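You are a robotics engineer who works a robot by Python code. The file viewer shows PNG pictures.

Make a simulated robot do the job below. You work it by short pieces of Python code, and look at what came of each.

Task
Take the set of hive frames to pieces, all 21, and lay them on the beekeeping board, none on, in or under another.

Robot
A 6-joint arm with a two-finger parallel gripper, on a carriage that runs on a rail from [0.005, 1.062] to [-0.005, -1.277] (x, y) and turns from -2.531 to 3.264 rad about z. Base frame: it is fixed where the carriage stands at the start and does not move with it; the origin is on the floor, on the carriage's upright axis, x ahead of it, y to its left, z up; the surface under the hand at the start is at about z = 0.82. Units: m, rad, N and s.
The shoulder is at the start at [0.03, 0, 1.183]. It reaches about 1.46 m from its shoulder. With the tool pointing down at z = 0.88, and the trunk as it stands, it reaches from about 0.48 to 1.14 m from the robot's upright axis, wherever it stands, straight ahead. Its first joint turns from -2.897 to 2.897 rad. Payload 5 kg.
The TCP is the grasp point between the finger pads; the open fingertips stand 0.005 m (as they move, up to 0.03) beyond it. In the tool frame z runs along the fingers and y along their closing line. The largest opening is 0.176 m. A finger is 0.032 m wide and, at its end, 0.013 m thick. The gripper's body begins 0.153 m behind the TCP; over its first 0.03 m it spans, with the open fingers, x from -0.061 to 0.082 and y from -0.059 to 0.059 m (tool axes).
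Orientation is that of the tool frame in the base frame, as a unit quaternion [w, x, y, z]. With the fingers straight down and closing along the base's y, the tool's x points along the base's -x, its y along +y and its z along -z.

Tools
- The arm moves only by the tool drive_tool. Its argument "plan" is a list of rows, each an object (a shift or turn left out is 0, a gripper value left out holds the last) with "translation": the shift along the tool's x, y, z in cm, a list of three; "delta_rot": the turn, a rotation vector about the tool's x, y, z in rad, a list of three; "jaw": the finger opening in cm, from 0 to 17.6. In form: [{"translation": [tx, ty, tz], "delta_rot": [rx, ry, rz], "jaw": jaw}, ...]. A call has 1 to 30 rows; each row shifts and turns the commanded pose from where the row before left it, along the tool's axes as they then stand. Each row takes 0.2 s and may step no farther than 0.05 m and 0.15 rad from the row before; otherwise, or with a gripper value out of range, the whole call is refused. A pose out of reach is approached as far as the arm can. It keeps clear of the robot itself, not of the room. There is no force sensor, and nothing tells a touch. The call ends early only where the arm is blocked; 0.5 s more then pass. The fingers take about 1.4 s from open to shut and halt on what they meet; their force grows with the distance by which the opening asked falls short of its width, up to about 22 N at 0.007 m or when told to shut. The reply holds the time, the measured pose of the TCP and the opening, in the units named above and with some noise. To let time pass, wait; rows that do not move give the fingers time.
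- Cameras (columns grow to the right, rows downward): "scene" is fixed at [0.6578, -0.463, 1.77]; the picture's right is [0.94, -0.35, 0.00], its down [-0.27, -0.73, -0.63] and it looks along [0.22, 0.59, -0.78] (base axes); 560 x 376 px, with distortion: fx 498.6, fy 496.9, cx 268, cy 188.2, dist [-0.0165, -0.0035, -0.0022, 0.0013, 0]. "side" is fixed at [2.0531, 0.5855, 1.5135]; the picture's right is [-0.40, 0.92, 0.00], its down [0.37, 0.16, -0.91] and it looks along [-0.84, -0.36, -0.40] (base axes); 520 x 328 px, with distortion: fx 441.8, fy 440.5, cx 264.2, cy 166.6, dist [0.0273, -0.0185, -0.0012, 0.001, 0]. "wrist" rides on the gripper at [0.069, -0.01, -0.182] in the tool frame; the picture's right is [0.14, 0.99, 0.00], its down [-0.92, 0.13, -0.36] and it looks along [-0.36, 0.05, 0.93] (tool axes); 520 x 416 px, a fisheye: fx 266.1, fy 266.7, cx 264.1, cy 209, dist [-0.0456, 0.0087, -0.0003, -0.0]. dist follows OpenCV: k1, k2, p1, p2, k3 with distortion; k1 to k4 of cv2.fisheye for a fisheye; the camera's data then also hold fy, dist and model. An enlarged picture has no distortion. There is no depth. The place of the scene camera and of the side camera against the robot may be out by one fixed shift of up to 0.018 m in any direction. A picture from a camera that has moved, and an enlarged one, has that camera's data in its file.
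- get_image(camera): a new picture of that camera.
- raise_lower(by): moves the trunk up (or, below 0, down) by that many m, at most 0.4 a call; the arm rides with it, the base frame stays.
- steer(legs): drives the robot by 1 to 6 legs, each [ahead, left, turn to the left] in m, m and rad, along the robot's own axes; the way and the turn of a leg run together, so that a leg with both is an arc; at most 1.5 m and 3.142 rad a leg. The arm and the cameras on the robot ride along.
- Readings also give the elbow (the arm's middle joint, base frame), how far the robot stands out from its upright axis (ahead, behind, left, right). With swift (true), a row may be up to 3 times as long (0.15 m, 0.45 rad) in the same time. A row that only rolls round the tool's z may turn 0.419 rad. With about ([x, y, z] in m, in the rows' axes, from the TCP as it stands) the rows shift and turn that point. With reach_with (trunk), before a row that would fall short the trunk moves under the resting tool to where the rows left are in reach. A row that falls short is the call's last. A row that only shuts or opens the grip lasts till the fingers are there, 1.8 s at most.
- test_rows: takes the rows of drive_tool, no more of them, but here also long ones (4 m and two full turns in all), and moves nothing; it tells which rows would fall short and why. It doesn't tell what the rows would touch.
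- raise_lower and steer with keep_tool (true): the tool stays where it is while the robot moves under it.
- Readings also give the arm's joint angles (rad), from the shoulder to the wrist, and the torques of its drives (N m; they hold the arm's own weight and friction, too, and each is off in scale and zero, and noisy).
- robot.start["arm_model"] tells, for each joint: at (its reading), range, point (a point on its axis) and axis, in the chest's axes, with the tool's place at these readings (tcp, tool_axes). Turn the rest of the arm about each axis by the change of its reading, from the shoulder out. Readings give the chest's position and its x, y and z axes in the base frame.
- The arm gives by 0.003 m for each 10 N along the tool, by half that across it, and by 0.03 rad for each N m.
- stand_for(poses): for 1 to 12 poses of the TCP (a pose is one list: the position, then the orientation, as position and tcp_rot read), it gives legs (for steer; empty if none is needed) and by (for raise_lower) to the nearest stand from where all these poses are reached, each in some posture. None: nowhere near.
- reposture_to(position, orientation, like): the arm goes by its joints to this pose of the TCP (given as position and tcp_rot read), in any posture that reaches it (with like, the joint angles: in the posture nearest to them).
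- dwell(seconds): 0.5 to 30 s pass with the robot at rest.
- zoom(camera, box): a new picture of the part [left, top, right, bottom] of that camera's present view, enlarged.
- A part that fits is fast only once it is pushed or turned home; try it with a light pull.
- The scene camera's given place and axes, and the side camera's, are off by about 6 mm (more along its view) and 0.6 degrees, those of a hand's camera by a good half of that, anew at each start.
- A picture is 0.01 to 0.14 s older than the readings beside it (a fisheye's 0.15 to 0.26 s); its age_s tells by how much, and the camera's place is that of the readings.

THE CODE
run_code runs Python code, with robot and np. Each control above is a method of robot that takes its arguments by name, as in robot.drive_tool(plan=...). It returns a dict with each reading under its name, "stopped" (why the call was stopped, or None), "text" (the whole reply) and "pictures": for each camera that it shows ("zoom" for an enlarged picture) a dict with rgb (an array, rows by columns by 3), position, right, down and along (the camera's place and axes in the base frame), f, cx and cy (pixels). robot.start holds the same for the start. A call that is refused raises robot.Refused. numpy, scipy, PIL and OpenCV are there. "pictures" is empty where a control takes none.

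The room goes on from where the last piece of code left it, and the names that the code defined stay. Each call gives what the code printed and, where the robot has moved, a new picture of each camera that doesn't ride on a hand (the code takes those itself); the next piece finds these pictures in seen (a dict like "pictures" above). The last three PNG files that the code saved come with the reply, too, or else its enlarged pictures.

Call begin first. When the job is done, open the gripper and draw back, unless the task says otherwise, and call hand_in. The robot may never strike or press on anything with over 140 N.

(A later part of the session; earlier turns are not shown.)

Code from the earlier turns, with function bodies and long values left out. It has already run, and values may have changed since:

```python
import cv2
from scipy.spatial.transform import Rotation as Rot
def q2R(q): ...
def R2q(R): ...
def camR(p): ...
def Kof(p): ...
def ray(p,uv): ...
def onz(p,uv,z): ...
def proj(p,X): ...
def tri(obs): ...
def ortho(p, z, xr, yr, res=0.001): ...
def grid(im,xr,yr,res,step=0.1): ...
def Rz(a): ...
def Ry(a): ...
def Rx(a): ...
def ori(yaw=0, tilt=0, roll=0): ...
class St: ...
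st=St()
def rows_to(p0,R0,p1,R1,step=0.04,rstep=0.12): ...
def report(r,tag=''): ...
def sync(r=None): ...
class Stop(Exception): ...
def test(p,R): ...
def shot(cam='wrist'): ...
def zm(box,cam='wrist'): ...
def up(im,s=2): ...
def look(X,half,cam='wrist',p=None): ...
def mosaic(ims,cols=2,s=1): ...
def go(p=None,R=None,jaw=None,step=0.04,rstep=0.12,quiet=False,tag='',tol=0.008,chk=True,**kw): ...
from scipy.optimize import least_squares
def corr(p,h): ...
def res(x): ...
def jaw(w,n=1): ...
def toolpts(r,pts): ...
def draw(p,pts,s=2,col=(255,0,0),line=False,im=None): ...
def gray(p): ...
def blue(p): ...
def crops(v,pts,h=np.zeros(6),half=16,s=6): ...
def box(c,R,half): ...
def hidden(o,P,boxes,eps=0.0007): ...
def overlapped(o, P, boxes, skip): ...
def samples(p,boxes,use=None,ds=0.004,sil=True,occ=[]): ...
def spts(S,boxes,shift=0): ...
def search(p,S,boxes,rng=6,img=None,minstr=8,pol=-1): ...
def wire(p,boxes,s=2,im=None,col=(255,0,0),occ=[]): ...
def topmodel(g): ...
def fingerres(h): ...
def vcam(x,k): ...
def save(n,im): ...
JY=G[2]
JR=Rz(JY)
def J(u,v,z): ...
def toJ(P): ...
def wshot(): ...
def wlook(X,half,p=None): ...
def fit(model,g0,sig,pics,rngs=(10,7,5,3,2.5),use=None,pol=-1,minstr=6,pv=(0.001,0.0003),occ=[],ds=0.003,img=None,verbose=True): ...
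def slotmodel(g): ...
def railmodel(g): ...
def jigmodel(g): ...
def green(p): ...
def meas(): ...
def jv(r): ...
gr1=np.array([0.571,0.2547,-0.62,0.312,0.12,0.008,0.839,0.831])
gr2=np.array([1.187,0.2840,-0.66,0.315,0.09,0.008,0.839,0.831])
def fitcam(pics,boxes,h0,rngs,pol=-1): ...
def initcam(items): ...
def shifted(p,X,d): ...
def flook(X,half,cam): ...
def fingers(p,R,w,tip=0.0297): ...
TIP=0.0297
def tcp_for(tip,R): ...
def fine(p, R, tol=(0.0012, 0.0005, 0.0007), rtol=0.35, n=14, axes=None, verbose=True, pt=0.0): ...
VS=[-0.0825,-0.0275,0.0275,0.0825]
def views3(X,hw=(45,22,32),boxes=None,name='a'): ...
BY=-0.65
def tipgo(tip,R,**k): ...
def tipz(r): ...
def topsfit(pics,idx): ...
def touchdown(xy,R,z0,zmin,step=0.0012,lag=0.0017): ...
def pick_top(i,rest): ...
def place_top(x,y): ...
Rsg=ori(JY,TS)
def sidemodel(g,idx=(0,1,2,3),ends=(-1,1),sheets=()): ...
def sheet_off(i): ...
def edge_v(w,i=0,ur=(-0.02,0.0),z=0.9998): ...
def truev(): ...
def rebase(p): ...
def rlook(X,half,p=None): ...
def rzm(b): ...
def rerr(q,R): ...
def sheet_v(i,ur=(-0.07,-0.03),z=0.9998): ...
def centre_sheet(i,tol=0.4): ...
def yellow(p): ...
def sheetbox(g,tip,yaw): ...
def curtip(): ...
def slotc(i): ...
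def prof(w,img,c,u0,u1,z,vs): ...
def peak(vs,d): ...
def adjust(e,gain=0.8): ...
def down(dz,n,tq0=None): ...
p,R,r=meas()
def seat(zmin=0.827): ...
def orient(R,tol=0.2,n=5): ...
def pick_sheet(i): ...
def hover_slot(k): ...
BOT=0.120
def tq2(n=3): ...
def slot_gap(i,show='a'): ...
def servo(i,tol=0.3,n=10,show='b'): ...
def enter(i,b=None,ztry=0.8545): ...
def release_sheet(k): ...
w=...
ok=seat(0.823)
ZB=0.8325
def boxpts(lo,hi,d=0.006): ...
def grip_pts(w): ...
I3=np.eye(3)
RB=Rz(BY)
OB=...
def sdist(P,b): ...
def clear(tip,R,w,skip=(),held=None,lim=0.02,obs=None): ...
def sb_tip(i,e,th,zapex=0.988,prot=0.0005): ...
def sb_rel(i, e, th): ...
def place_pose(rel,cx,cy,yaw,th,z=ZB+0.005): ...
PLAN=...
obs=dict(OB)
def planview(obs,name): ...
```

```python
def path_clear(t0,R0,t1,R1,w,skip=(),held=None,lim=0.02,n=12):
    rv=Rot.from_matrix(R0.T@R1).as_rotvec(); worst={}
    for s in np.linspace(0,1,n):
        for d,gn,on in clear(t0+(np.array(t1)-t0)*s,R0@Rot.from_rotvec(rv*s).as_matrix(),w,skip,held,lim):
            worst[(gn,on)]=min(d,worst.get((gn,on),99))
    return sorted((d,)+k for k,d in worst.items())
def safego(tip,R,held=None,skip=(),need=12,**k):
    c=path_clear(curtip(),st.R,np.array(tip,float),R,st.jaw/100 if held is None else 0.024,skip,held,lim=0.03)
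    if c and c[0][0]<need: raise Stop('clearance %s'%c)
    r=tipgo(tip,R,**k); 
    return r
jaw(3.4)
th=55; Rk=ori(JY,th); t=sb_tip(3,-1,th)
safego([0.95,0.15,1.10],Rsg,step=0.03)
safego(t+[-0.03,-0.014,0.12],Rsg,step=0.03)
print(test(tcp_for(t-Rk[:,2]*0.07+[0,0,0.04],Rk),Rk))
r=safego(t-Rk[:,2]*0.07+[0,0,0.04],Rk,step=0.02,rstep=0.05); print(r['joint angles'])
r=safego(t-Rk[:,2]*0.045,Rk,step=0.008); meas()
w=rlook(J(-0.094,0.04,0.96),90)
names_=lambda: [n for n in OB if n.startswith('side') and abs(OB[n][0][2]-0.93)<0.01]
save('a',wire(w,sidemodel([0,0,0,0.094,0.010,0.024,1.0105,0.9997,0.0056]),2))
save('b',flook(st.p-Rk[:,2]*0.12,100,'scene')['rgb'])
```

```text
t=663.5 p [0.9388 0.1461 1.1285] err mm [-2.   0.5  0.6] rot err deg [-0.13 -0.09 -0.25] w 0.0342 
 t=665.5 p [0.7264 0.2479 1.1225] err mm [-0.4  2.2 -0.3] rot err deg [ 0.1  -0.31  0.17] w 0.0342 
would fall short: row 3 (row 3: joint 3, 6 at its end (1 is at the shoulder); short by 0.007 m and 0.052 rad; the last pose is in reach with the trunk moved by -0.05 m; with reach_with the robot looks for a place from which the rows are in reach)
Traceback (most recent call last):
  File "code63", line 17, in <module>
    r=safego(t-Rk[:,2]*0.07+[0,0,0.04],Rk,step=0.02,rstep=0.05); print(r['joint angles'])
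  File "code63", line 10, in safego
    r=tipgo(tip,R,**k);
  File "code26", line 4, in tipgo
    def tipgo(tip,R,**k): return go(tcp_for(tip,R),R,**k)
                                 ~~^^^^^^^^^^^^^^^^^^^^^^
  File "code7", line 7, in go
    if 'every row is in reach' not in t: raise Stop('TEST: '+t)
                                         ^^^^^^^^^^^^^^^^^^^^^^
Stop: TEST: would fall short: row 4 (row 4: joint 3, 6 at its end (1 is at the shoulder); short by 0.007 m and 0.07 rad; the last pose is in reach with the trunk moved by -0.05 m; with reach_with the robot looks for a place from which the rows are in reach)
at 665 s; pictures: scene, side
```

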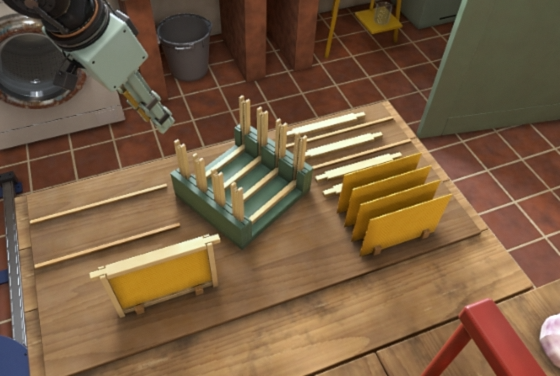

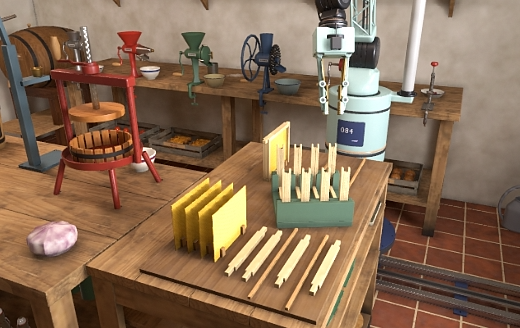

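```python
AM=robot.start['arm_model']; JI=[0,1,3,4,5,6]
AT=np.array(AM['at']);PT=np.array(AM['point']);AX=np.array(AM['axis']);RG=np.array(AM['range'])
TA=np.array(AM['tool_axes']).T
def fk(q,chest):
    R=np.eye(3);t=np.zeros(3);pts=[]
    for k,j in enumerate(JI):
        pts.append(R@PT[j]+t+chest)
        Rj=Rot.from_rotvec(AX[j]/np.linalg.norm(AX[j])*(q[k]-AT[j])).as_matrix(); t=t+R@(PT[j]-Rj@PT[j]); R=R@Rj
    return R@np.array(AM['tcp'])+t+chest,R@TA,pts
def ik(p,R,q0,chest):
    def f(q):
        pp,RR,_=fk(q,chest); return np.r_[pp-p,0.3*Rot.from_matrix(RR@R.T).as_rotvec()]
    s=least_squares(f,q0,method='lm'); return s.x,np.linalg.norm(s.fun)
def curq(): return np.array(st.last['joint angles'])[JI]
meas(); print(fk(curq(),np.array(st.last['chest position']))[0],st.last['position'],st.last['robot x, y, heading'])
def sim(wps,cy,q,cz=1.1836,n=8):
    chest=np.array([0,cy,cz]);Q=[];err=0
    q,e=ik(tcp_for(*wps[0]),wps[0][1],q,chest)
    for (t0,R0),(t1,R1) in zip(wps[:-1],wps[1:]):
        rv=Rot.from_matrix(R0.T@R1).as_rotvec()
        for s in np.linspace(0,1,n+1)[1:]:
            R=R0@Rot.from_rotvec(rv*s).as_matrix(); q,e=ik(tcp_for(t0+(t1-t0)*s,R),R,q,chest); Q.append(q); err=max(err,e)
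    Q=np.array(Q); marg=np.minimum(Q-RG[JI,0],RG[JI,1]-Q).min(0)
    return marg,np.abs(Q[:,4]).min(),err,Q
def wps_for(pl):
    i,e,th,cx,cy,yaw=pl; rel=sb_rel(i,e,th); t=sb_tip(i,e,th);Rk=ori(JY,th); tip,R,bx=place_pose(rel,cx,cy,yaw,th)
    return [(t+[0,0,0.12],ori(JY,20)),(t-Rk[:,2]*0.06+[0,0,0.03],Rk),(t,Rk),(t+[0,0,0.185],Rk),(np.array([0.70,0.22,1.15]),ori(JY,th-90)),(tip+[0,0,0.25],R),(tip,R)]
for cy in(-0.3,-0.15,0.35,0.45,0.55):
    print('carriage',cy)
    for pl in [PLAN[k] for k in (0,3,4,5,6,7)]:
        m,s_,err,Q=sim(wps_for(pl),cy,np.array([0,0.5,1.8,0,0.7,-0.4]))
        print('  ',pl[:2],'margins',np.round(m,2),'min|wrist| %.2f err %.4f'%(s_,err))
```

```text
[0.7279 0.2473 1.125 ] [0.7266, 0.248, 1.1238] [0.0002, 0.1871, -0.0]
carriage -0.3
   (3, -1) margins [ 2.09  0.92  0.34  0.1  -0.   -0.03] min|wrist| 0.17 err 0.0000
   (0, -1) margins [ 2.25  0.9   0.35  2.44 -0.23  2.55] min|wrist| 0.05 err 0.0000
   (0, 1) margins [ 2.24  0.96  0.66  2.32 -0.    2.43] min|wrist| 0.04 err 0.0000
   (1, 1) margins [ 2.24  0.96  0.66 -0.81 -0.   -0.74] min|wrist| 0.08 err 0.0000
   (2, 1) margins [ 2.24  1.03 -0.05  0.05 -0.    0.07] min|wrist| 0.12 err 0.0000
   (3, 1) margins [ 2.17  1.03  0.07  0.19 -0.    0.16] min|wrist| 0.17 err 0.0000
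carriage -0.15
   (3, -1) margins [ 2.26  1.04  0.14 -0.51  0.2  -0.64] min|wrist| 0.05 err 0.0000
   (0, -1) margins [ 2.37  1.08  0.23 -0.03  0.04 -0.07] min|wrist| 0.10 err 0.0000
   (0, 1) margins [ 2.37  1.03  0.56 -1.31  0.2  -1.25] min|wrist| 0.10 err 0.0000
   (1, 1) margins [2.37 0.99 0.55 2.11 0.2  2.21] min|wrist| 0.06 err 0.0000
   (2, 1) margins [ 2.37  1.21 -0.06  1.03  0.2   2.38] min|wrist| 0.04 err 0.0000
   (3, 1) margins [2.33 1.21 0.06 1.2  0.2  2.11] min|wrist| 0.07 err 0.0000
carriage 0.35
   (3, -1) margins [ 2.35  1.18  0.11  0.62  0.46 -0.11] min|wrist| 0.38 err 0.0000
   (0, -1) margins [2.24 1.1  0.46 1.07 0.34 0.33] min|wrist| 0.54 err 0.0000
   (0, 1) margins [2.43 1.06 0.65 0.91 0.46 0.39] min|wrist| 0.51 err 0.0000
   (1, 1) margins [2.45 0.88 0.55 0.78 0.2  0.28] min|wrist| 0.46 err 0.0000
   (2, 1) margins [1.92 1.21 0.46 0.66 0.45 0.19] min|wrist| 0.41 err 0.0000
   (3, 1) margins [1.98 1.19 0.38 0.54 0.44 0.1 ] min|wrist| 0.36 err 0.0000
carriage 0.45
   (3, -1) margins [ 2.19  1.18  0.22  0.84  0.47 -0.  ] min|wrist| 0.48 err 0.0000
   (0, -1) margins [2.13 1.08 0.6  1.29 0.36 0.48] min|wrist| 0.64 err 0.0000
   (0, 1) margins [2.32 1.02 0.77 1.11 0.45 0.52] min|wrist| 0.61 err 0.0000
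   (1, 1) margins [2.36 0.79 0.65 0.99 0.09 0.4 ] min|wrist| 0.55 err 0.0000
   (2, 1) margins [1.84 1.15 0.55 0.86 0.43 0.29] min|wrist| 0.50 err 0.0000
   (3, 1) margins [1.9  1.13 0.45 0.74 0.41 0.19] min|wrist| 0.45 err 0.0000
carriage 0.55
   (3, -1) margins [2.06 1.16 0.37 1.06 0.47 0.14] min|wrist| 0.58 err 0.0000
   (0, -1) margins [2.03 1.04 0.77 1.48 0.36 0.62] min|wrist| 0.75 err 0.0000
   (0, 1) margins [2.21 0.98 0.91 1.29 0.41 0.65] min|wrist| 0.71 err 0.0000
   (1, 1) margins [ 2.25  0.41 -0.13  1.18 -0.2   0.54] min|wrist| 0.65 err 0.0071
   (2, 1) margins [1.78 1.08 0.67 1.06 0.37 0.42] min|wrist| 0.59 err 0.0000
   (3, 1) margins [1.84 1.05 0.56 0.95 0.34 0.31] min|wrist| 0.54 err 0.0000
at 666 s; pictures: scene, side
```

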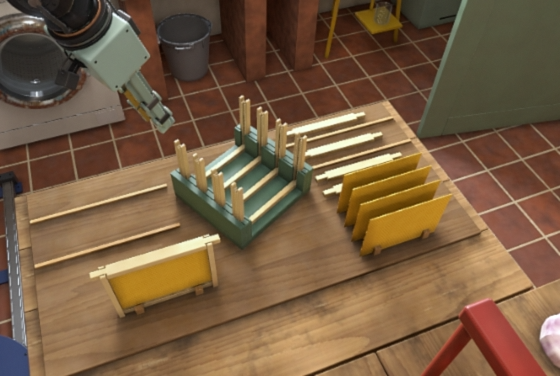

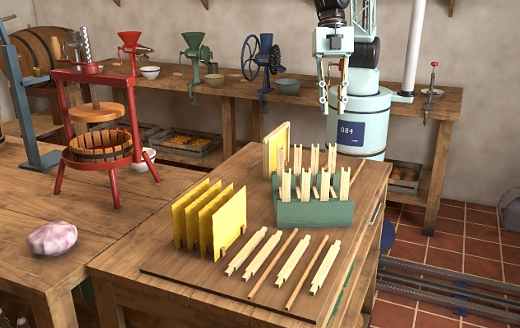

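```python
def resync(n=4):
    # average several readings over tiny moves to re-base my bookkeeping
    E=[]
    for d in([0,0,0.003],[0,0,-0.003])*(n//2):
        go(st.p+np.array(d),quiet=True,chk=False,step=0.0015,tol=0.015); p,R,r=meas(); E.append(p-st.p)
    e=np.mean(E,0); st.p=st.p+e; q=rebase(shot()); print('  resync',np.round(e*1000,1),np.round(rerr(q,st.R),2))
def carriage(y):
    meas(); y0=st.last['robot x, y, heading'][1]
    r=robot.steer(legs=[[0,y-y0,0]],keep_tool=True); print(r['robot x, y, heading'],r['stopped'],r['position'])
    p,R,r=meas(); st.p=p; st.R=rebase(shot())['Rt']; resync()
carriage(0.58)
r=safego(t-Rk[:,2]*0.07+[0,0,0.04],Rk,step=0.02,rstep=0.05); print(r['joint angles'])
r=safego(t-Rk[:,2]*0.045,Rk,step=0.008); meas()
w=rlook(J(-0.094,0.04,0.96),90)
save('a',wire(w,sidemodel([0,0,0,0.094,0.010,0.024,1.0105,0.9997,0.0056]),2))
b=flook(st.p-Rk[:,2]*0.12,100,'scene'); G_=grip_pts(0.034); im=up(b['rgb'],2)
for k in('cam','body','stub'):
    P=G_[k]; lo,hi=P.min(0),P.max(0); im=wire(b,[box(st.p+st.R@((lo+hi)/2),st.R,(hi-lo)/2)],2,im=im)
save('b',im)
```

```text
[0.002, 0.5801, 0.02] None [0.7323, 0.2631, 1.124]
  resync [ 0.8 -0.6  0.8] [-0.  0.  0.]
 t=683.3 p [0.6938 0.2314 1.0716] err mm [ 1.5  2.6 -0.5] rot err deg [ 0.02 -0.12  0.13] w 0.0342 
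[0.871, 0.623, 0.0, 2.145, 1.564, 0.911, -2.681]
 t=685.2 p [0.7119 0.2393 1.0162] err mm [ 1.1  1.7 -1.5] rot err deg [ 0.16 -0.04  0.06] w 0.0342
at 686 s; pictures: scene, side, a.png, b.png
```

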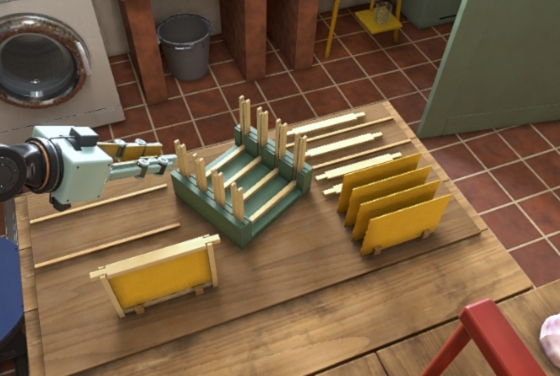

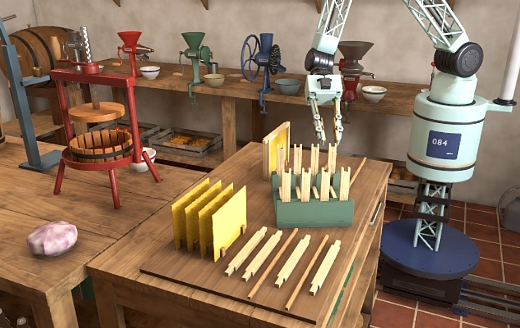

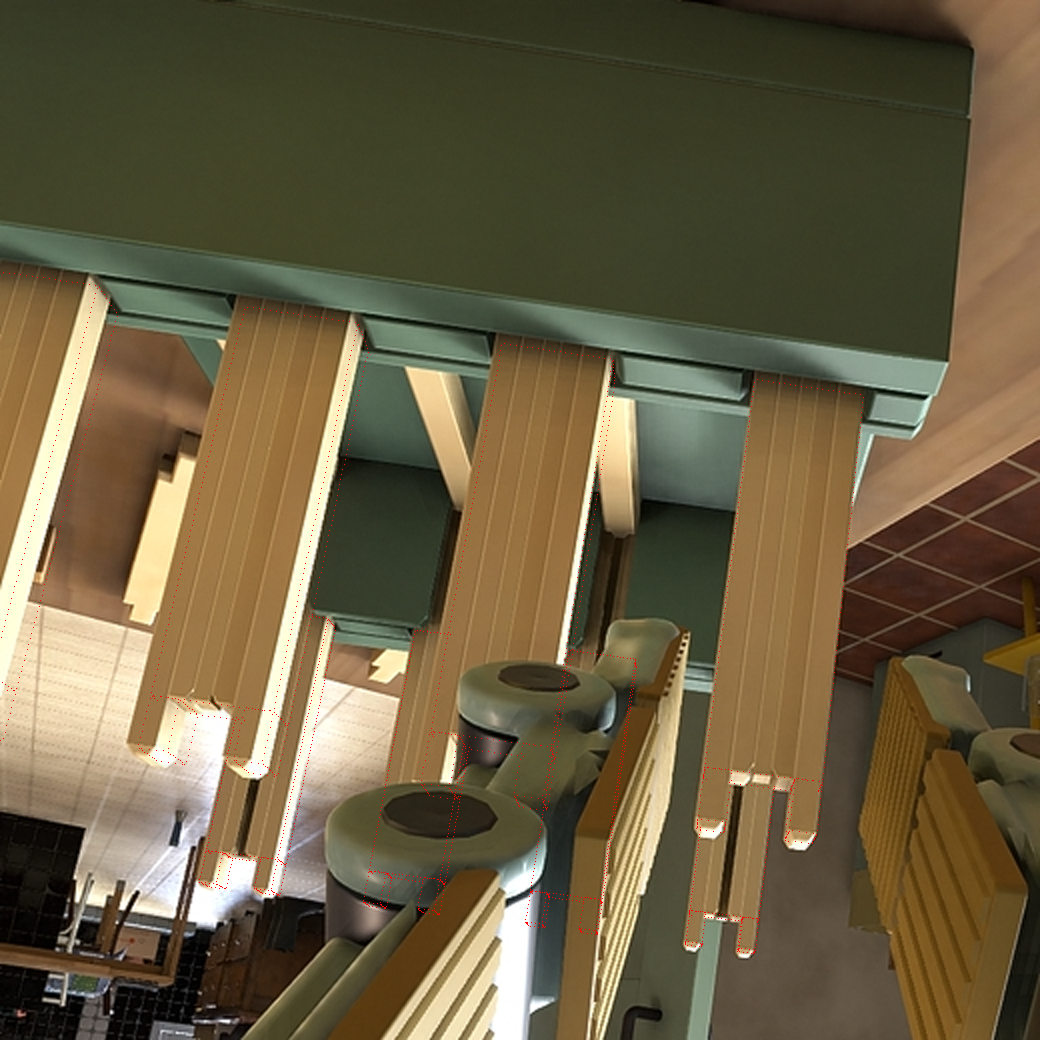

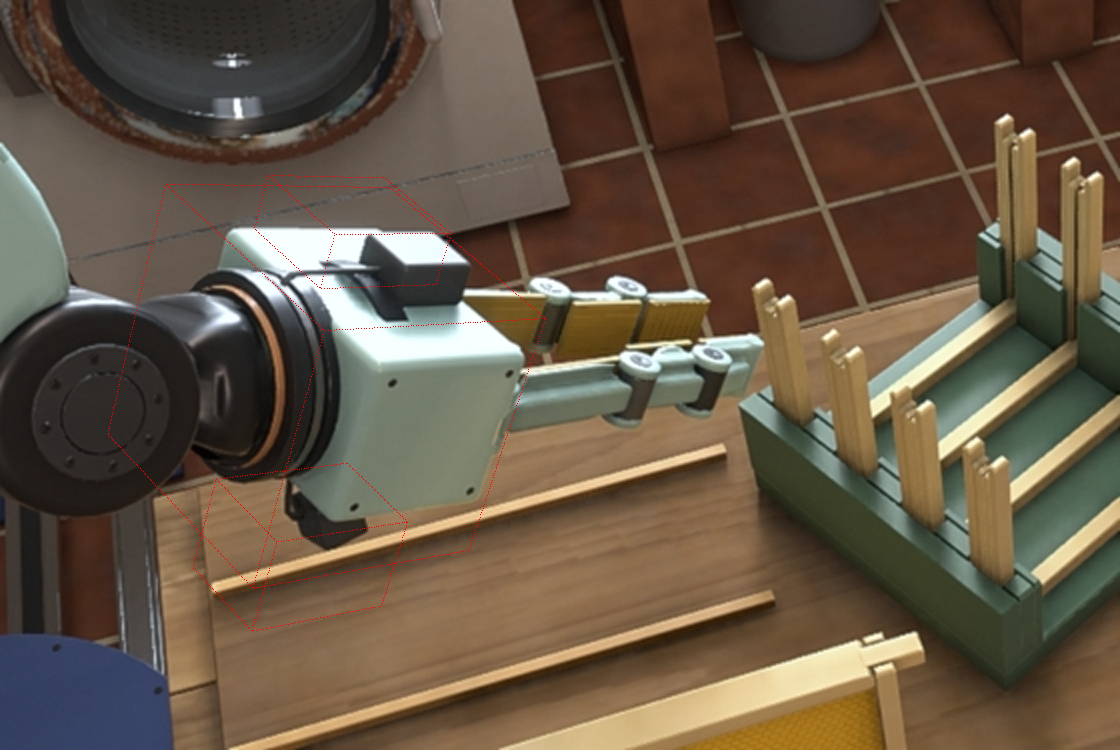

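```python
def finger_occ(w):
    B=[]
    for s in(-1,1):
        B.append(box(st.p+st.R@[0,s*(w/2+0.008),0.012],st.R,[0.0185,0.0095,0.02]))
        B.append(box(st.p+st.R@[0,s*(w/2+0.015),-0.04],st.R,[0.024,0.0165,0.04]))
        B.append(box(st.p+st.R@[0,s*(w/2+0.025),-0.115],st.R,[0.022,0.0265,0.04]))
    return B
PRESENT={(i,e) for i in range(4) for e in(-1,1)}
def side_fit(i,e,name='a',free_u=True):
    meas(); w=rlook(J(e*0.094,VS[i],0.965),60)
    def model(g):
        B=sidemodel([g[0],g[1],0,0.094,0.010,0.024,1.0105+g[2],0.9997+g[2],0.0056],idx=(i,),ends=(e,)); return B
    g=fit(model,[0,0,0],[.0012,.003,.0012],[w],rngs=(9,6,4,3),pol=0,pv=(1e-6,1e-6),occ=finger_occ(st.jaw/100),ds=0.002,minstr=5,verbose=False)
    print('  side offset u,v,z mm',np.round(g*1000,1))
    if name: save(name,wire(w,model(g),1.5))
    return g,w
g,w=side_fit(3,-1)
tipgo(t+JR@[0,g[1],0]-Rk[:,2]*0.015,Rk,step=0.005)
g,w=side_fit(3,-1)
tipgo(t+JR@[0,g[1],0],Rk,step=0.004)
g,w=side_fit(3,-1)
save('b',mosaic([flook(t,22,'side')['rgb'],flook(t,26,'scene')['rgb']],2,1.5))
```

```text
side offset u,v,z mm [-3.5 -0.3  0.3]
 t=688.0 p [0.7322 0.2477 1.0001] err mm [-0.8 -0.3 -0.4] rot err deg [0.09 0.05 0.17] w 0.0342 
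  side offset u,v,z mm [-1.   0.5  1. ]
 t=689.7 p [0.7438 0.2542 0.9901] err mm [ 0.   0.2 -1.8] rot err deg [0.04 0.04 0.02] w 0.0342 
  side offset u,v,z mm [-2.   0.   1.5]
at 690 s; pictures: scene, side, a.png, b.png
```

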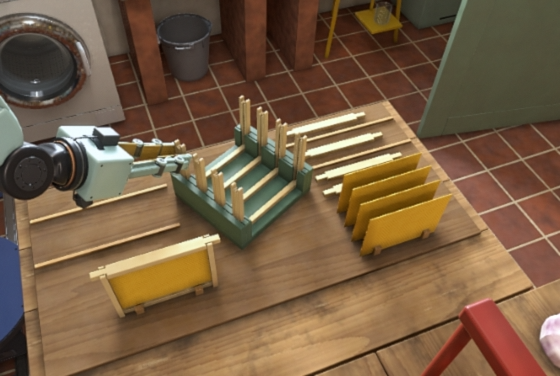

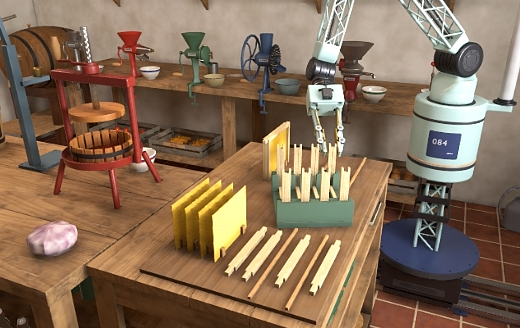

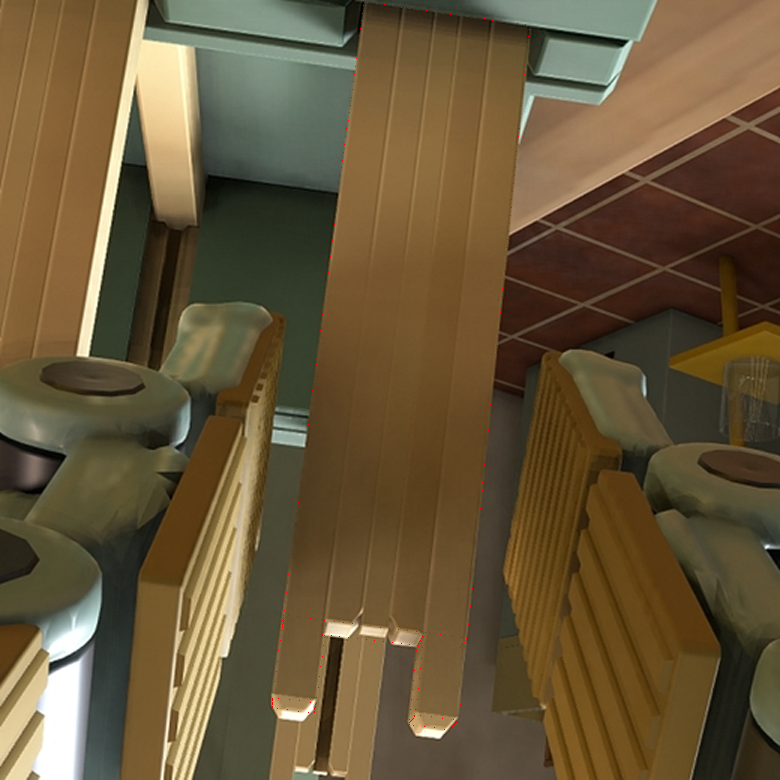

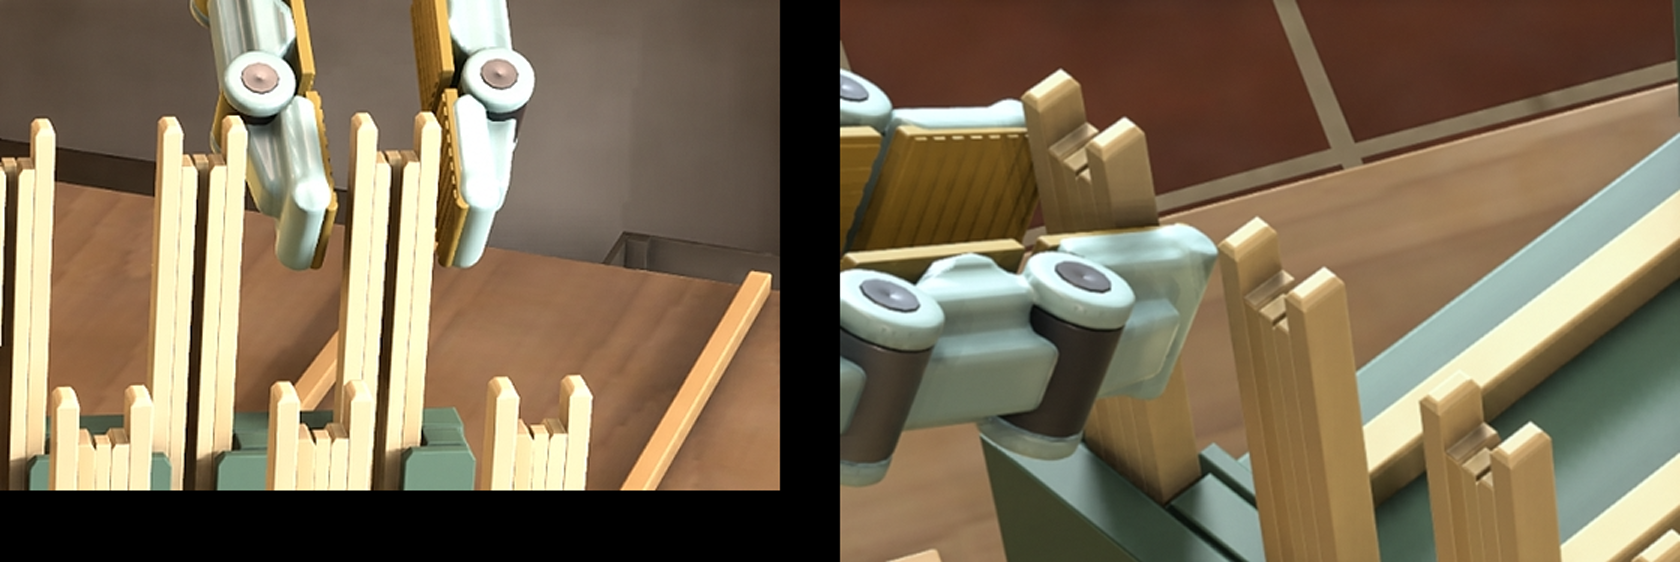

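```python
jaw(0); p,R,r=meas(); print(r['width']); b=tq2()
ims=[flook(t,16,'scene')['rgb']]
for k in range(4):
    r=go(st.p+[0,0,0.002],chk=False,step=0.002); print(np.round(tq2(2)-b,1))
ims.append(flook(t,16,'scene')['rgb'])
save('b',mosaic(ims,2,1.5))
_=views3(J(-0.094,VS[3],0.96),hw=(70,40,50),name='a')
```

```text
0.0242
 t=693.4 p [0.745  0.2544 0.9937] err mm [ 1.2  0.4 -0.2] rot err deg [0.04 0.04 0.02] w 0.0242 
[ 0.5  0.1  0.7 -0.4  0.3  0.1  0. ]
 t=695.1 p [0.7455 0.2553 0.9958] err mm [ 1.7  1.3 -0.1] rot err deg [0.04 0.04 0.02] w 0.0242 
[-0.1 -0.   0.5 -0.   0.2 -0.   0. ]
 t=696.8 p [0.7435 0.2547 0.9983] err mm [-0.3  0.7  0.4] rot err deg [-0.1  -0.26 -0.08] w 0.0242 
[-0.5  0.5  0.3  1.  -0.2  0.1  0.1]
 t=698.4 p [0.7439 0.2551 0.9997] err mm [ 0.1  1.1 -0.2] rot err deg [-0.26 -0.03 -0.14] w 0.0242 
[-0.8  0.3  0.   0.6 -0.1  0.1  0.1]
at 699 s; pictures: scene, side, b.png, a.png
```

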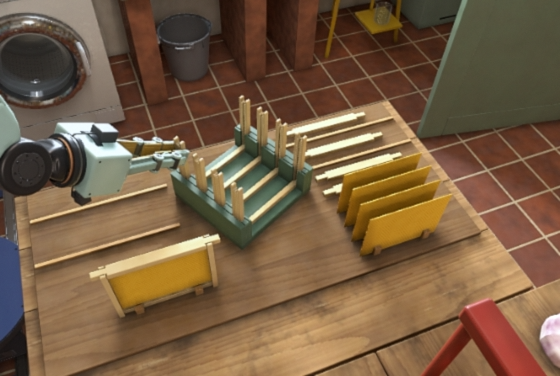

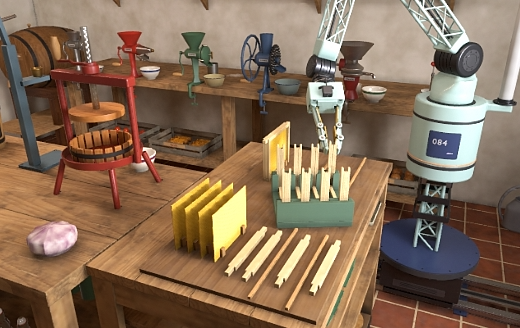

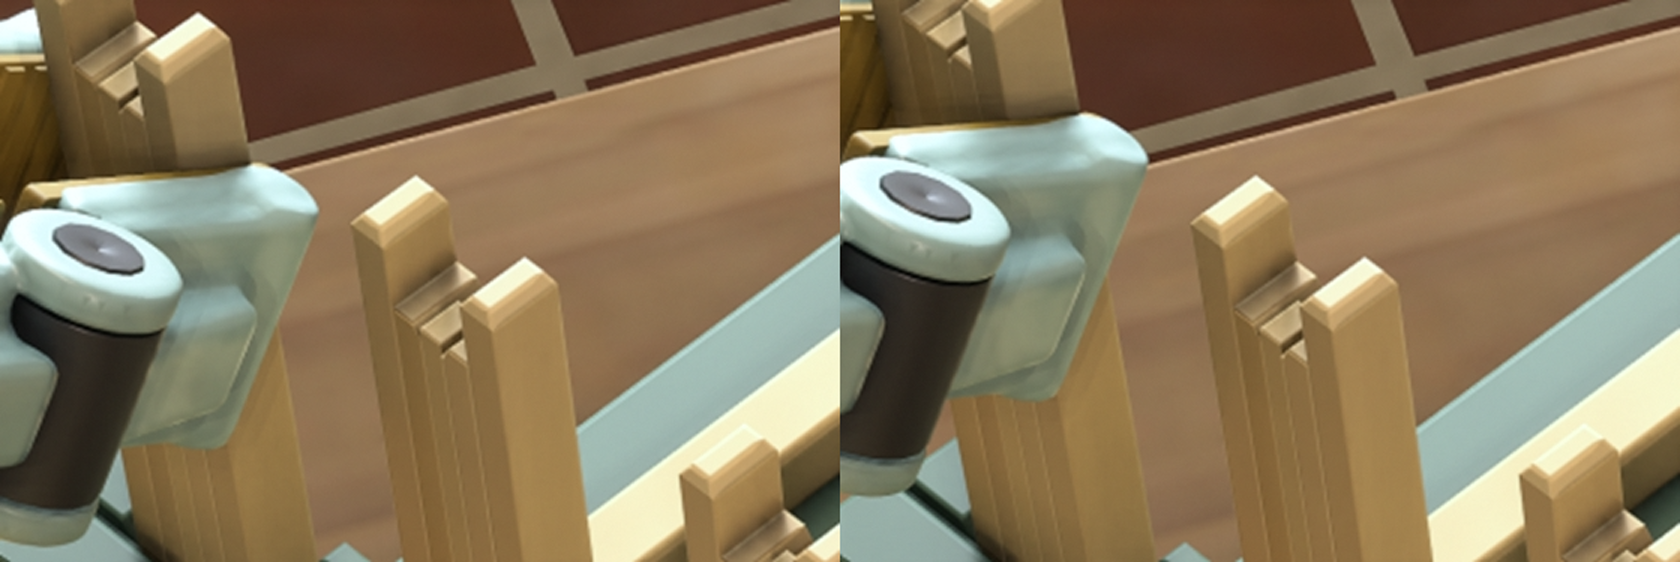

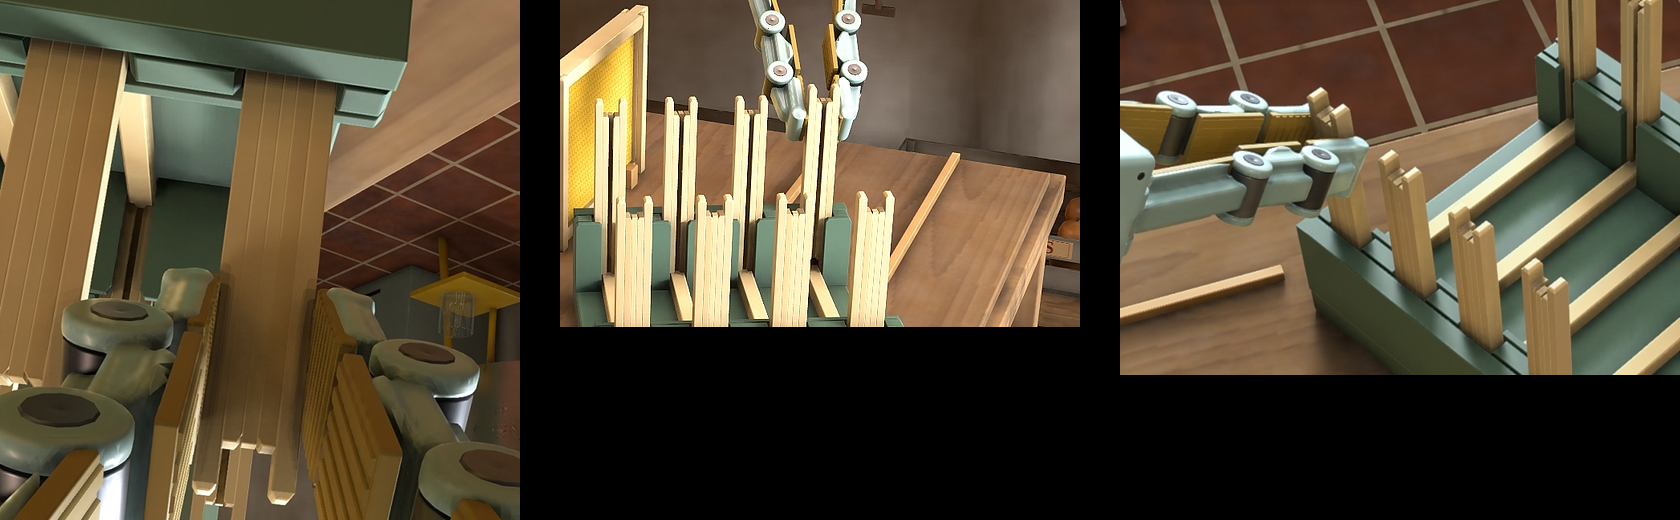

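```python
pl=PLAN[0]; rel=sb_rel(*pl[:3]); HP=boxpts(-rel[2],rel[2],0.004)@rel[1].T+rel[0]
del OB['side3N']
go(st.p+[0,0,0.03],step=0.003); print(np.round(tq2(2)-b,1))
go(st.p+[0,0,0.04],step=0.004); print(np.round(tq2(2)-b,1))
ims=[flook(J(-0.094,VS[3],0.99),55,'scene')['rgb']]
go(st.p+[0,0,0.10],step=0.012)
tip,Rpl,bx=place_pose(rel,pl[3],pl[4],pl[5],pl[2])
r=safego([0.68,0.27,1.15],ori(JY,-35),held=HP,step=0.02,rstep=0.05); print(r['joint angles'])
r=safego(tip+[0,0,0.22],Rpl,held=HP,step=0.02,rstep=0.05); print(r['joint angles'],r['width'])
meas()
def heldbox(): return box(st.p+st.R@rel[0],st.R@rel[1],rel[2])
ims+=[wire(flook(heldbox()[0],45,'side'),[heldbox()],1),wire(rlook(heldbox()[0],90),[heldbox()],1)]
save('a',mosaic(ims,3))
```

```text
t=701.9 p [0.7456 0.2543 1.0294] err mm [ 1.8  0.3 -0.5] rot err deg [0.04 0.04 0.02] w 0.0242 
[ 0.2  1.8  0.9 -0.9  0.2  0.2  0.1]
 t=705.4 p [0.7435 0.2546 1.0707] err mm [-0.3  0.6  0.8] rot err deg [-0.04  0.13  0.13] w 0.0242 
[ 0.   2.6  0.1 -3.2  0.7 -0.2  0. ]
 t=708.6 p [0.7418 0.2532 1.1691] err mm [-2.  -0.8 -0.8] rot err deg [0.11 0.16 0.08] w 0.0242 
 t=716.0 p [0.6963 0.2775 1.1748] err mm [0.9 0.1 0.5] rot err deg [ 0.16 -0.32  0.37] w 0.0242 
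[0.281, 0.674, 0.0, 1.461, -0.382, 1.494, -0.59]
 t=718.4 p [0.5765 0.3606 1.0863] err mm [-0.4 -0.7  0.8] rot err deg [ 0.08 -0.34  0.14] w 0.0242 
[0.316, 0.632, 0.0, 1.778, -0.166, 1.319, -0.197] 0.0242
at 719 s; pictures: scene, side, a.png
```

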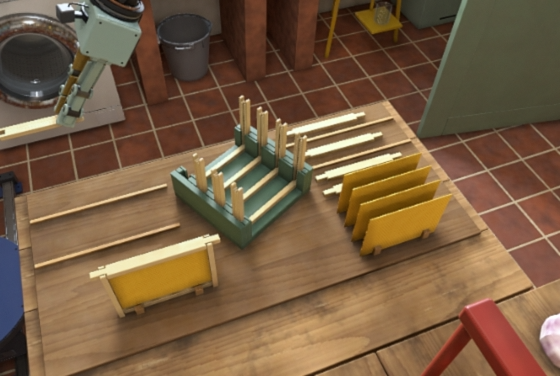

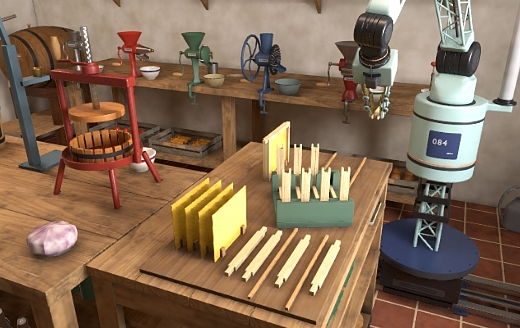

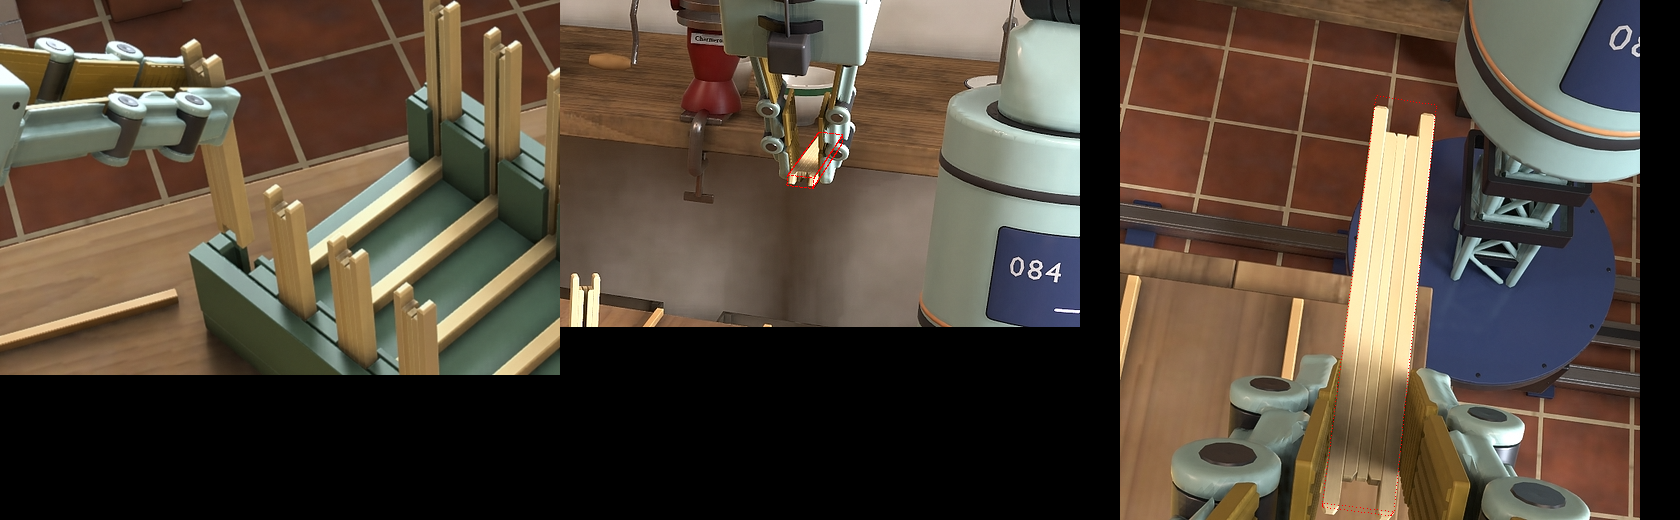

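```python
def touch(zmin,step=0.0012,thr=1.8):
    base=[];lag=[]
    while curtip()[2]>zmin:
        go(st.p-[0,0,step],quiet=True,chk=False,step=0.002); t_=tq2(3); l=(st.last['position'][2]-st.p[2])*1000
        d=t_-np.mean(base[:3],0) if base else t_*0
        print('   z %.4f lag %.1f'%(curtip()[2],l),np.round(d[[1,3,5]],1),end=';')
        if len(base)>=2 and d[1]>thr: print(' touch'); return True
        base.append(t_)
    print(' no touch'); return False
def lay_side(tip,Rpl):
    safego(tip+[0,0,0.05],Rpl,held=HP,step=0.012,need=3,skip=['board','table'])
    safego(tip+[0,0,0.016],Rpl,held=HP,step=0.004,need=3,skip=['board','table']); meas()
    e=np.array(st.last['position'])-st.p
    if np.abs(e[:2]).max()>0.002: resync(); tipgo(tip+[0,0,0.016],Rpl,step=0.003)
    tipgo(tip+[0,0,0.008],Rpl,step=0.003,quiet=True)
    ok=touch(tip[2]-0.004)
    go(st.p+[0,0,0.0012],quiet=True,chk=False)
    ims=[rlook(heldbox()[0],90)['rgb'],flook(heldbox()[0],55,'scene')['rgb']]
    jaw(3.1); meas()
    go(st.p+[0,0,0.02]-Rpl[:,2]*0.005,step=0.004)
    go(st.p+[0,0,0.06],step=0.012); meas()
    ims+=[rlook(bx[0],90)['rgb']]
    save('a',mosaic(ims,3))
lay_side(tip,Rpl); OB['side3N']=bx
```

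```text
t=722.3 p [0.5762 0.3619 0.9171] err mm [-0.7  0.6  1.6] rot err deg [ 0.19 -0.2   0.11] w 0.0242 
 t=724.3 p [0.576  0.3608 0.882 ] err mm [-0.9 -0.5  0.5] rot err deg [ 0.11 -0.09  0.25] w 0.0242 
   z 0.8480 lag -0.7 [-0. -0.  0.];   z 0.8468 lag -0.0 [-0.7  0.1 -0. ];   z 0.8456 lag -0.7 [-0.   0.2  0. ];   z 0.8444 lag -0.2 [-0.8  0.1  0.1];   z 0.8432 lag -0.2 [-0.1 -0.3 -0. ];   z 0.8420 lag -0.6 [-0.4  0.4  0.1];   z 0.8408 lag -0.1 [ 0.1 -0.2 -0.3];   z 0.8396 lag 1.0 [ 0.8 -1.9 -1.9];   z 0.8384 lag 2.1 [ 2.1 -1.9 -3.2]; touch
 t=746.6 p [0.58   0.3616 0.887 ] err mm [ 0.2  0.3 -1. ] rot err deg [ 0.15 -0.2   0.  ] w 0.031 
 t=748.2 p [0.5818 0.3611 0.9463] err mm [ 2.  -0.2 -1.7] rot err deg [ 0.15 -0.2   0.  ] w 0.031
at 749 s; pictures: scene, side, a.png
```

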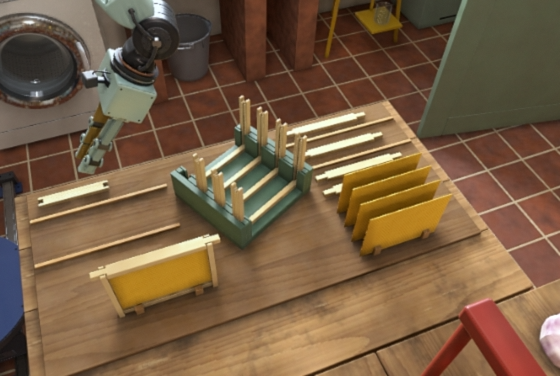

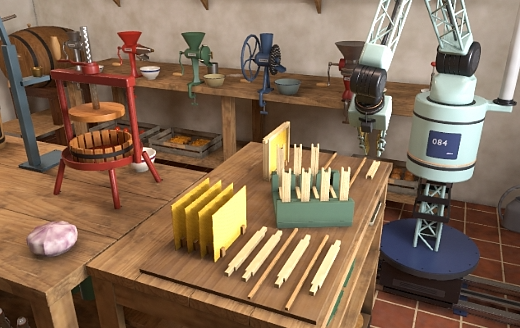

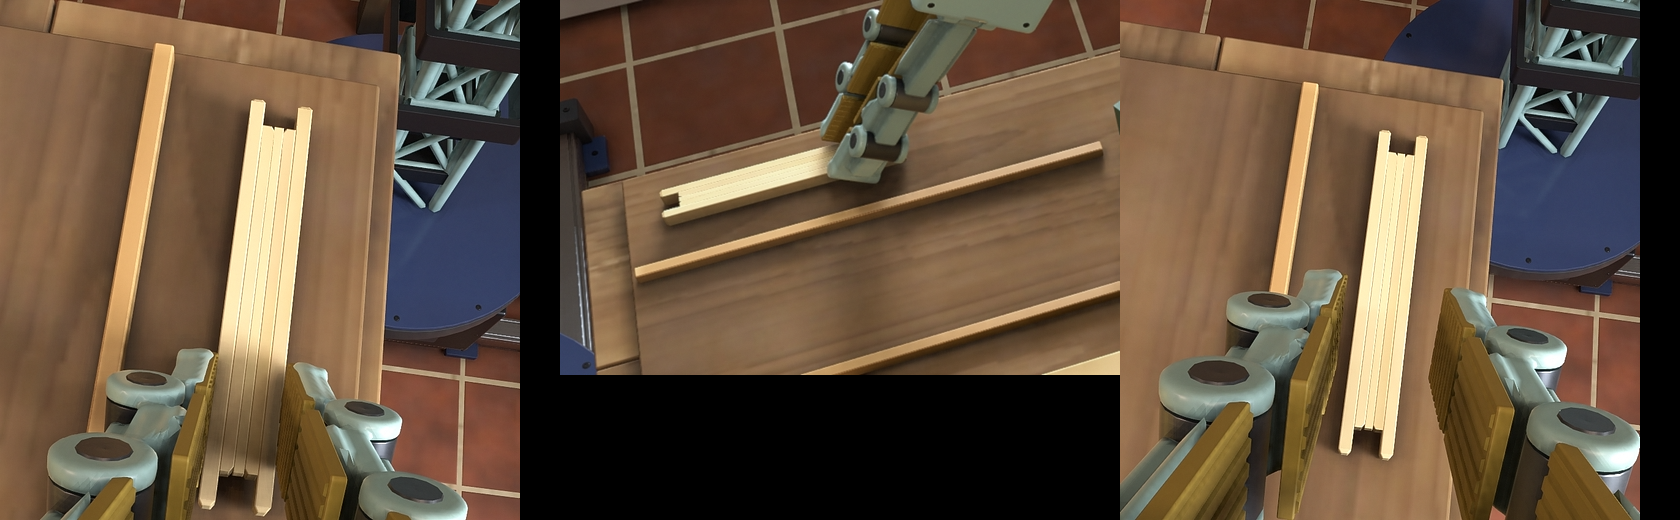

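```python
def touch(zmin,step=0.0012,thr=2.0):
    base=[]
    while curtip()[2]>zmin:
        go(st.p-[0,0,step],quiet=True,chk=False,step=0.002); t_=tq2(2); l=(st.last['position'][2]-st.p[2])*1000
        d=t_-np.mean(base[:3],0) if base else t_*0
        if len(base)>=2 and (d[1]>thr or np.hypot(d[4],d[5])>0.8): print('   touch z %.4f lag %.1f'%(curtip()[2],l),np.round(d,1)); return True
        base.append(t_)
    print('   no touch at %.4f'%curtip()[2],np.round(d,1)); return False
def pick_side(pl):
    global rel,HP,tip,Rpl,bx
    i,e,th=pl[:3]; n='side%d%s'%(i,'N' if e<0 else 'F'); Rk=ori(JY,th); t=sb_tip(i,e,th,prot=0.0)
    jaw(3.4)
    c=curtip()
    if c[2]<1.08: safego([c[0],c[1],1.10],st.R,step=0.02,quiet=True,need=5)
    safego(t+JR@[-0.06,0,0.14],ori(JY,5),step=0.025,rstep=0.07,quiet=True)
    safego(t-Rk[:,2]*0.07+[0,0,0.04],Rk,step=0.02,rstep=0.05,quiet=True)
    safego(t-Rk[:,2]*0.045,Rk,step=0.008,quiet=True); resync(); tipgo(t-Rk[:,2]*0.04,Rk,step=0.004)
    g,w=side_fit(i,e,None)
    if abs(g[1])>0.004: raise Stop('offset')
    safego(t+JR@[0,g[1],0]-Rk[:,2]*0.012,Rk,step=0.005,skip=[n],need=2,quiet=True)
    g,w=side_fit(i,e,None)
    tipgo(t+JR@[0,g[1],0],Rk,step=0.004)
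    for k in range(4):
        g,w=side_fit(i,e,None); d=g[1]-(toJ(st.p)[1]-VS[i])
        if abs(d)<0.0006: break
        go(st.p+JR@[0,d*0.7,0],quiet=True,chk=False)
    jaw(0); p,R,r=meas(); print('  grip',r['width'])
    if abs(r['width']-0.024)>0.0015: raise Stop('grip')
    ims=[wire(w,sidemodel([g[0],g[1],0,0.094,0.010,0.024,1.0105+g[2],0.9997+g[2],0.0056],idx=(i,),ends=(e,)),1),flook(t,20,'scene')['rgb']]
    rel=sb_rel(i,e,th); HP=boxpts(-rel[2],rel[2],0.004)@rel[1].T+rel[0]; del OB[n]; PRESENT.discard((i,e))
    go(st.p+[0,0,0.03],step=0.003,quiet=True); go(st.p+[0,0,0.042],step=0.004)
    ims.append(flook(J(e*0.094,VS[i],0.96),60,'scene')['rgb']); save('b',mosaic(ims,3))
    go(st.p+[0,0,0.10],step=0.012,quiet=True)
    tip,Rpl,bx=place_pose(rel,pl[3],pl[4],pl[5],th)
def carry_side(pl,via=(0.68,0.22,1.15)):
    th=pl[2]
    safego(via,ori(JY,th-90),held=HP,step=0.02,rstep=0.05,quiet=True)
    r=safego(tip+[0,0,0.24],Rpl,held=HP,step=0.02,rstep=0.06); print(r['joint angles'],r['width'])
    if abs(r['width']-0.024)>0.0015: raise Stop('lost')
def do_side(pl):
    pick_side(pl); carry_side(pl); lay_side(tip,Rpl); OB['side%d%s'%(pl[0],'N' if pl[1]<0 else 'F')]=bx
do_side(PLAN[1])
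```

```text
resync [ 1.   0.1 -0.2] [0.17 0.03 0.29]
 t=766.2 p [0.7384 0.1902 1.0143] err mm [ 0.6  0.6 -0.6] rot err deg [0.12 0.11 0.36] w 0.034 
  side offset u,v,z mm [-2.1 -0.4  0.5]
  side offset u,v,z mm [-1.4 -0.6  0.5]
 t=769.8 p [0.7665 0.2048 0.9909] err mm [-1.1  1.5 -1. ] rot err deg [0.24 0.03 0.4 ] w 0.034 
  side offset u,v,z mm [-1.8 -1.7  1.2]
  side offset u,v,z mm [-2.2 -1.6  1.2]
  grip 0.0242
 t=777.6 p [0.7683 0.203  1.0619] err mm [ 0.3  0.4 -2. ] rot err deg [ 0.07 -0.11  0.03] w 0.0242 
 t=789.2 p [0.5669 0.2724 1.1061] err mm [-3.  -0.9  0.6] rot err deg [0.19 0.02 0.11] w 0.0242 
[0.426, 0.639, 0.0, 1.71, -0.227, 1.37, -0.288] 0.0242
 t=792.7 p [0.5693 0.2764 0.9147] err mm [-0.6  3.1 -0.8] rot err deg [ 0.01 -0.09  0.29] w 0.0242 
 t=794.8 p [0.5691 0.2751 0.8796] err mm [-0.8  1.8 -1.9] rot err deg [-0.03 -0.2   0.18] w 0.0242 
   touch z 0.8396 lag 0.7 [-0.2  0.6 -0.1 -1.4 -0.  -1.8  0.1]
 t=811.7 p [0.5747 0.2757 0.8891] err mm [ 1.9  2.4 -0.1] rot err deg [-0.14 -0.34  0.21] w 0.031 
 t=813.2 p [0.5736 0.2754 0.9489] err mm [ 0.8  2.1 -0.3] rot err deg [ 0.   -0.56  0.29] w 0.031
at 814 s; pictures: scene, side, b.png, a.png
```

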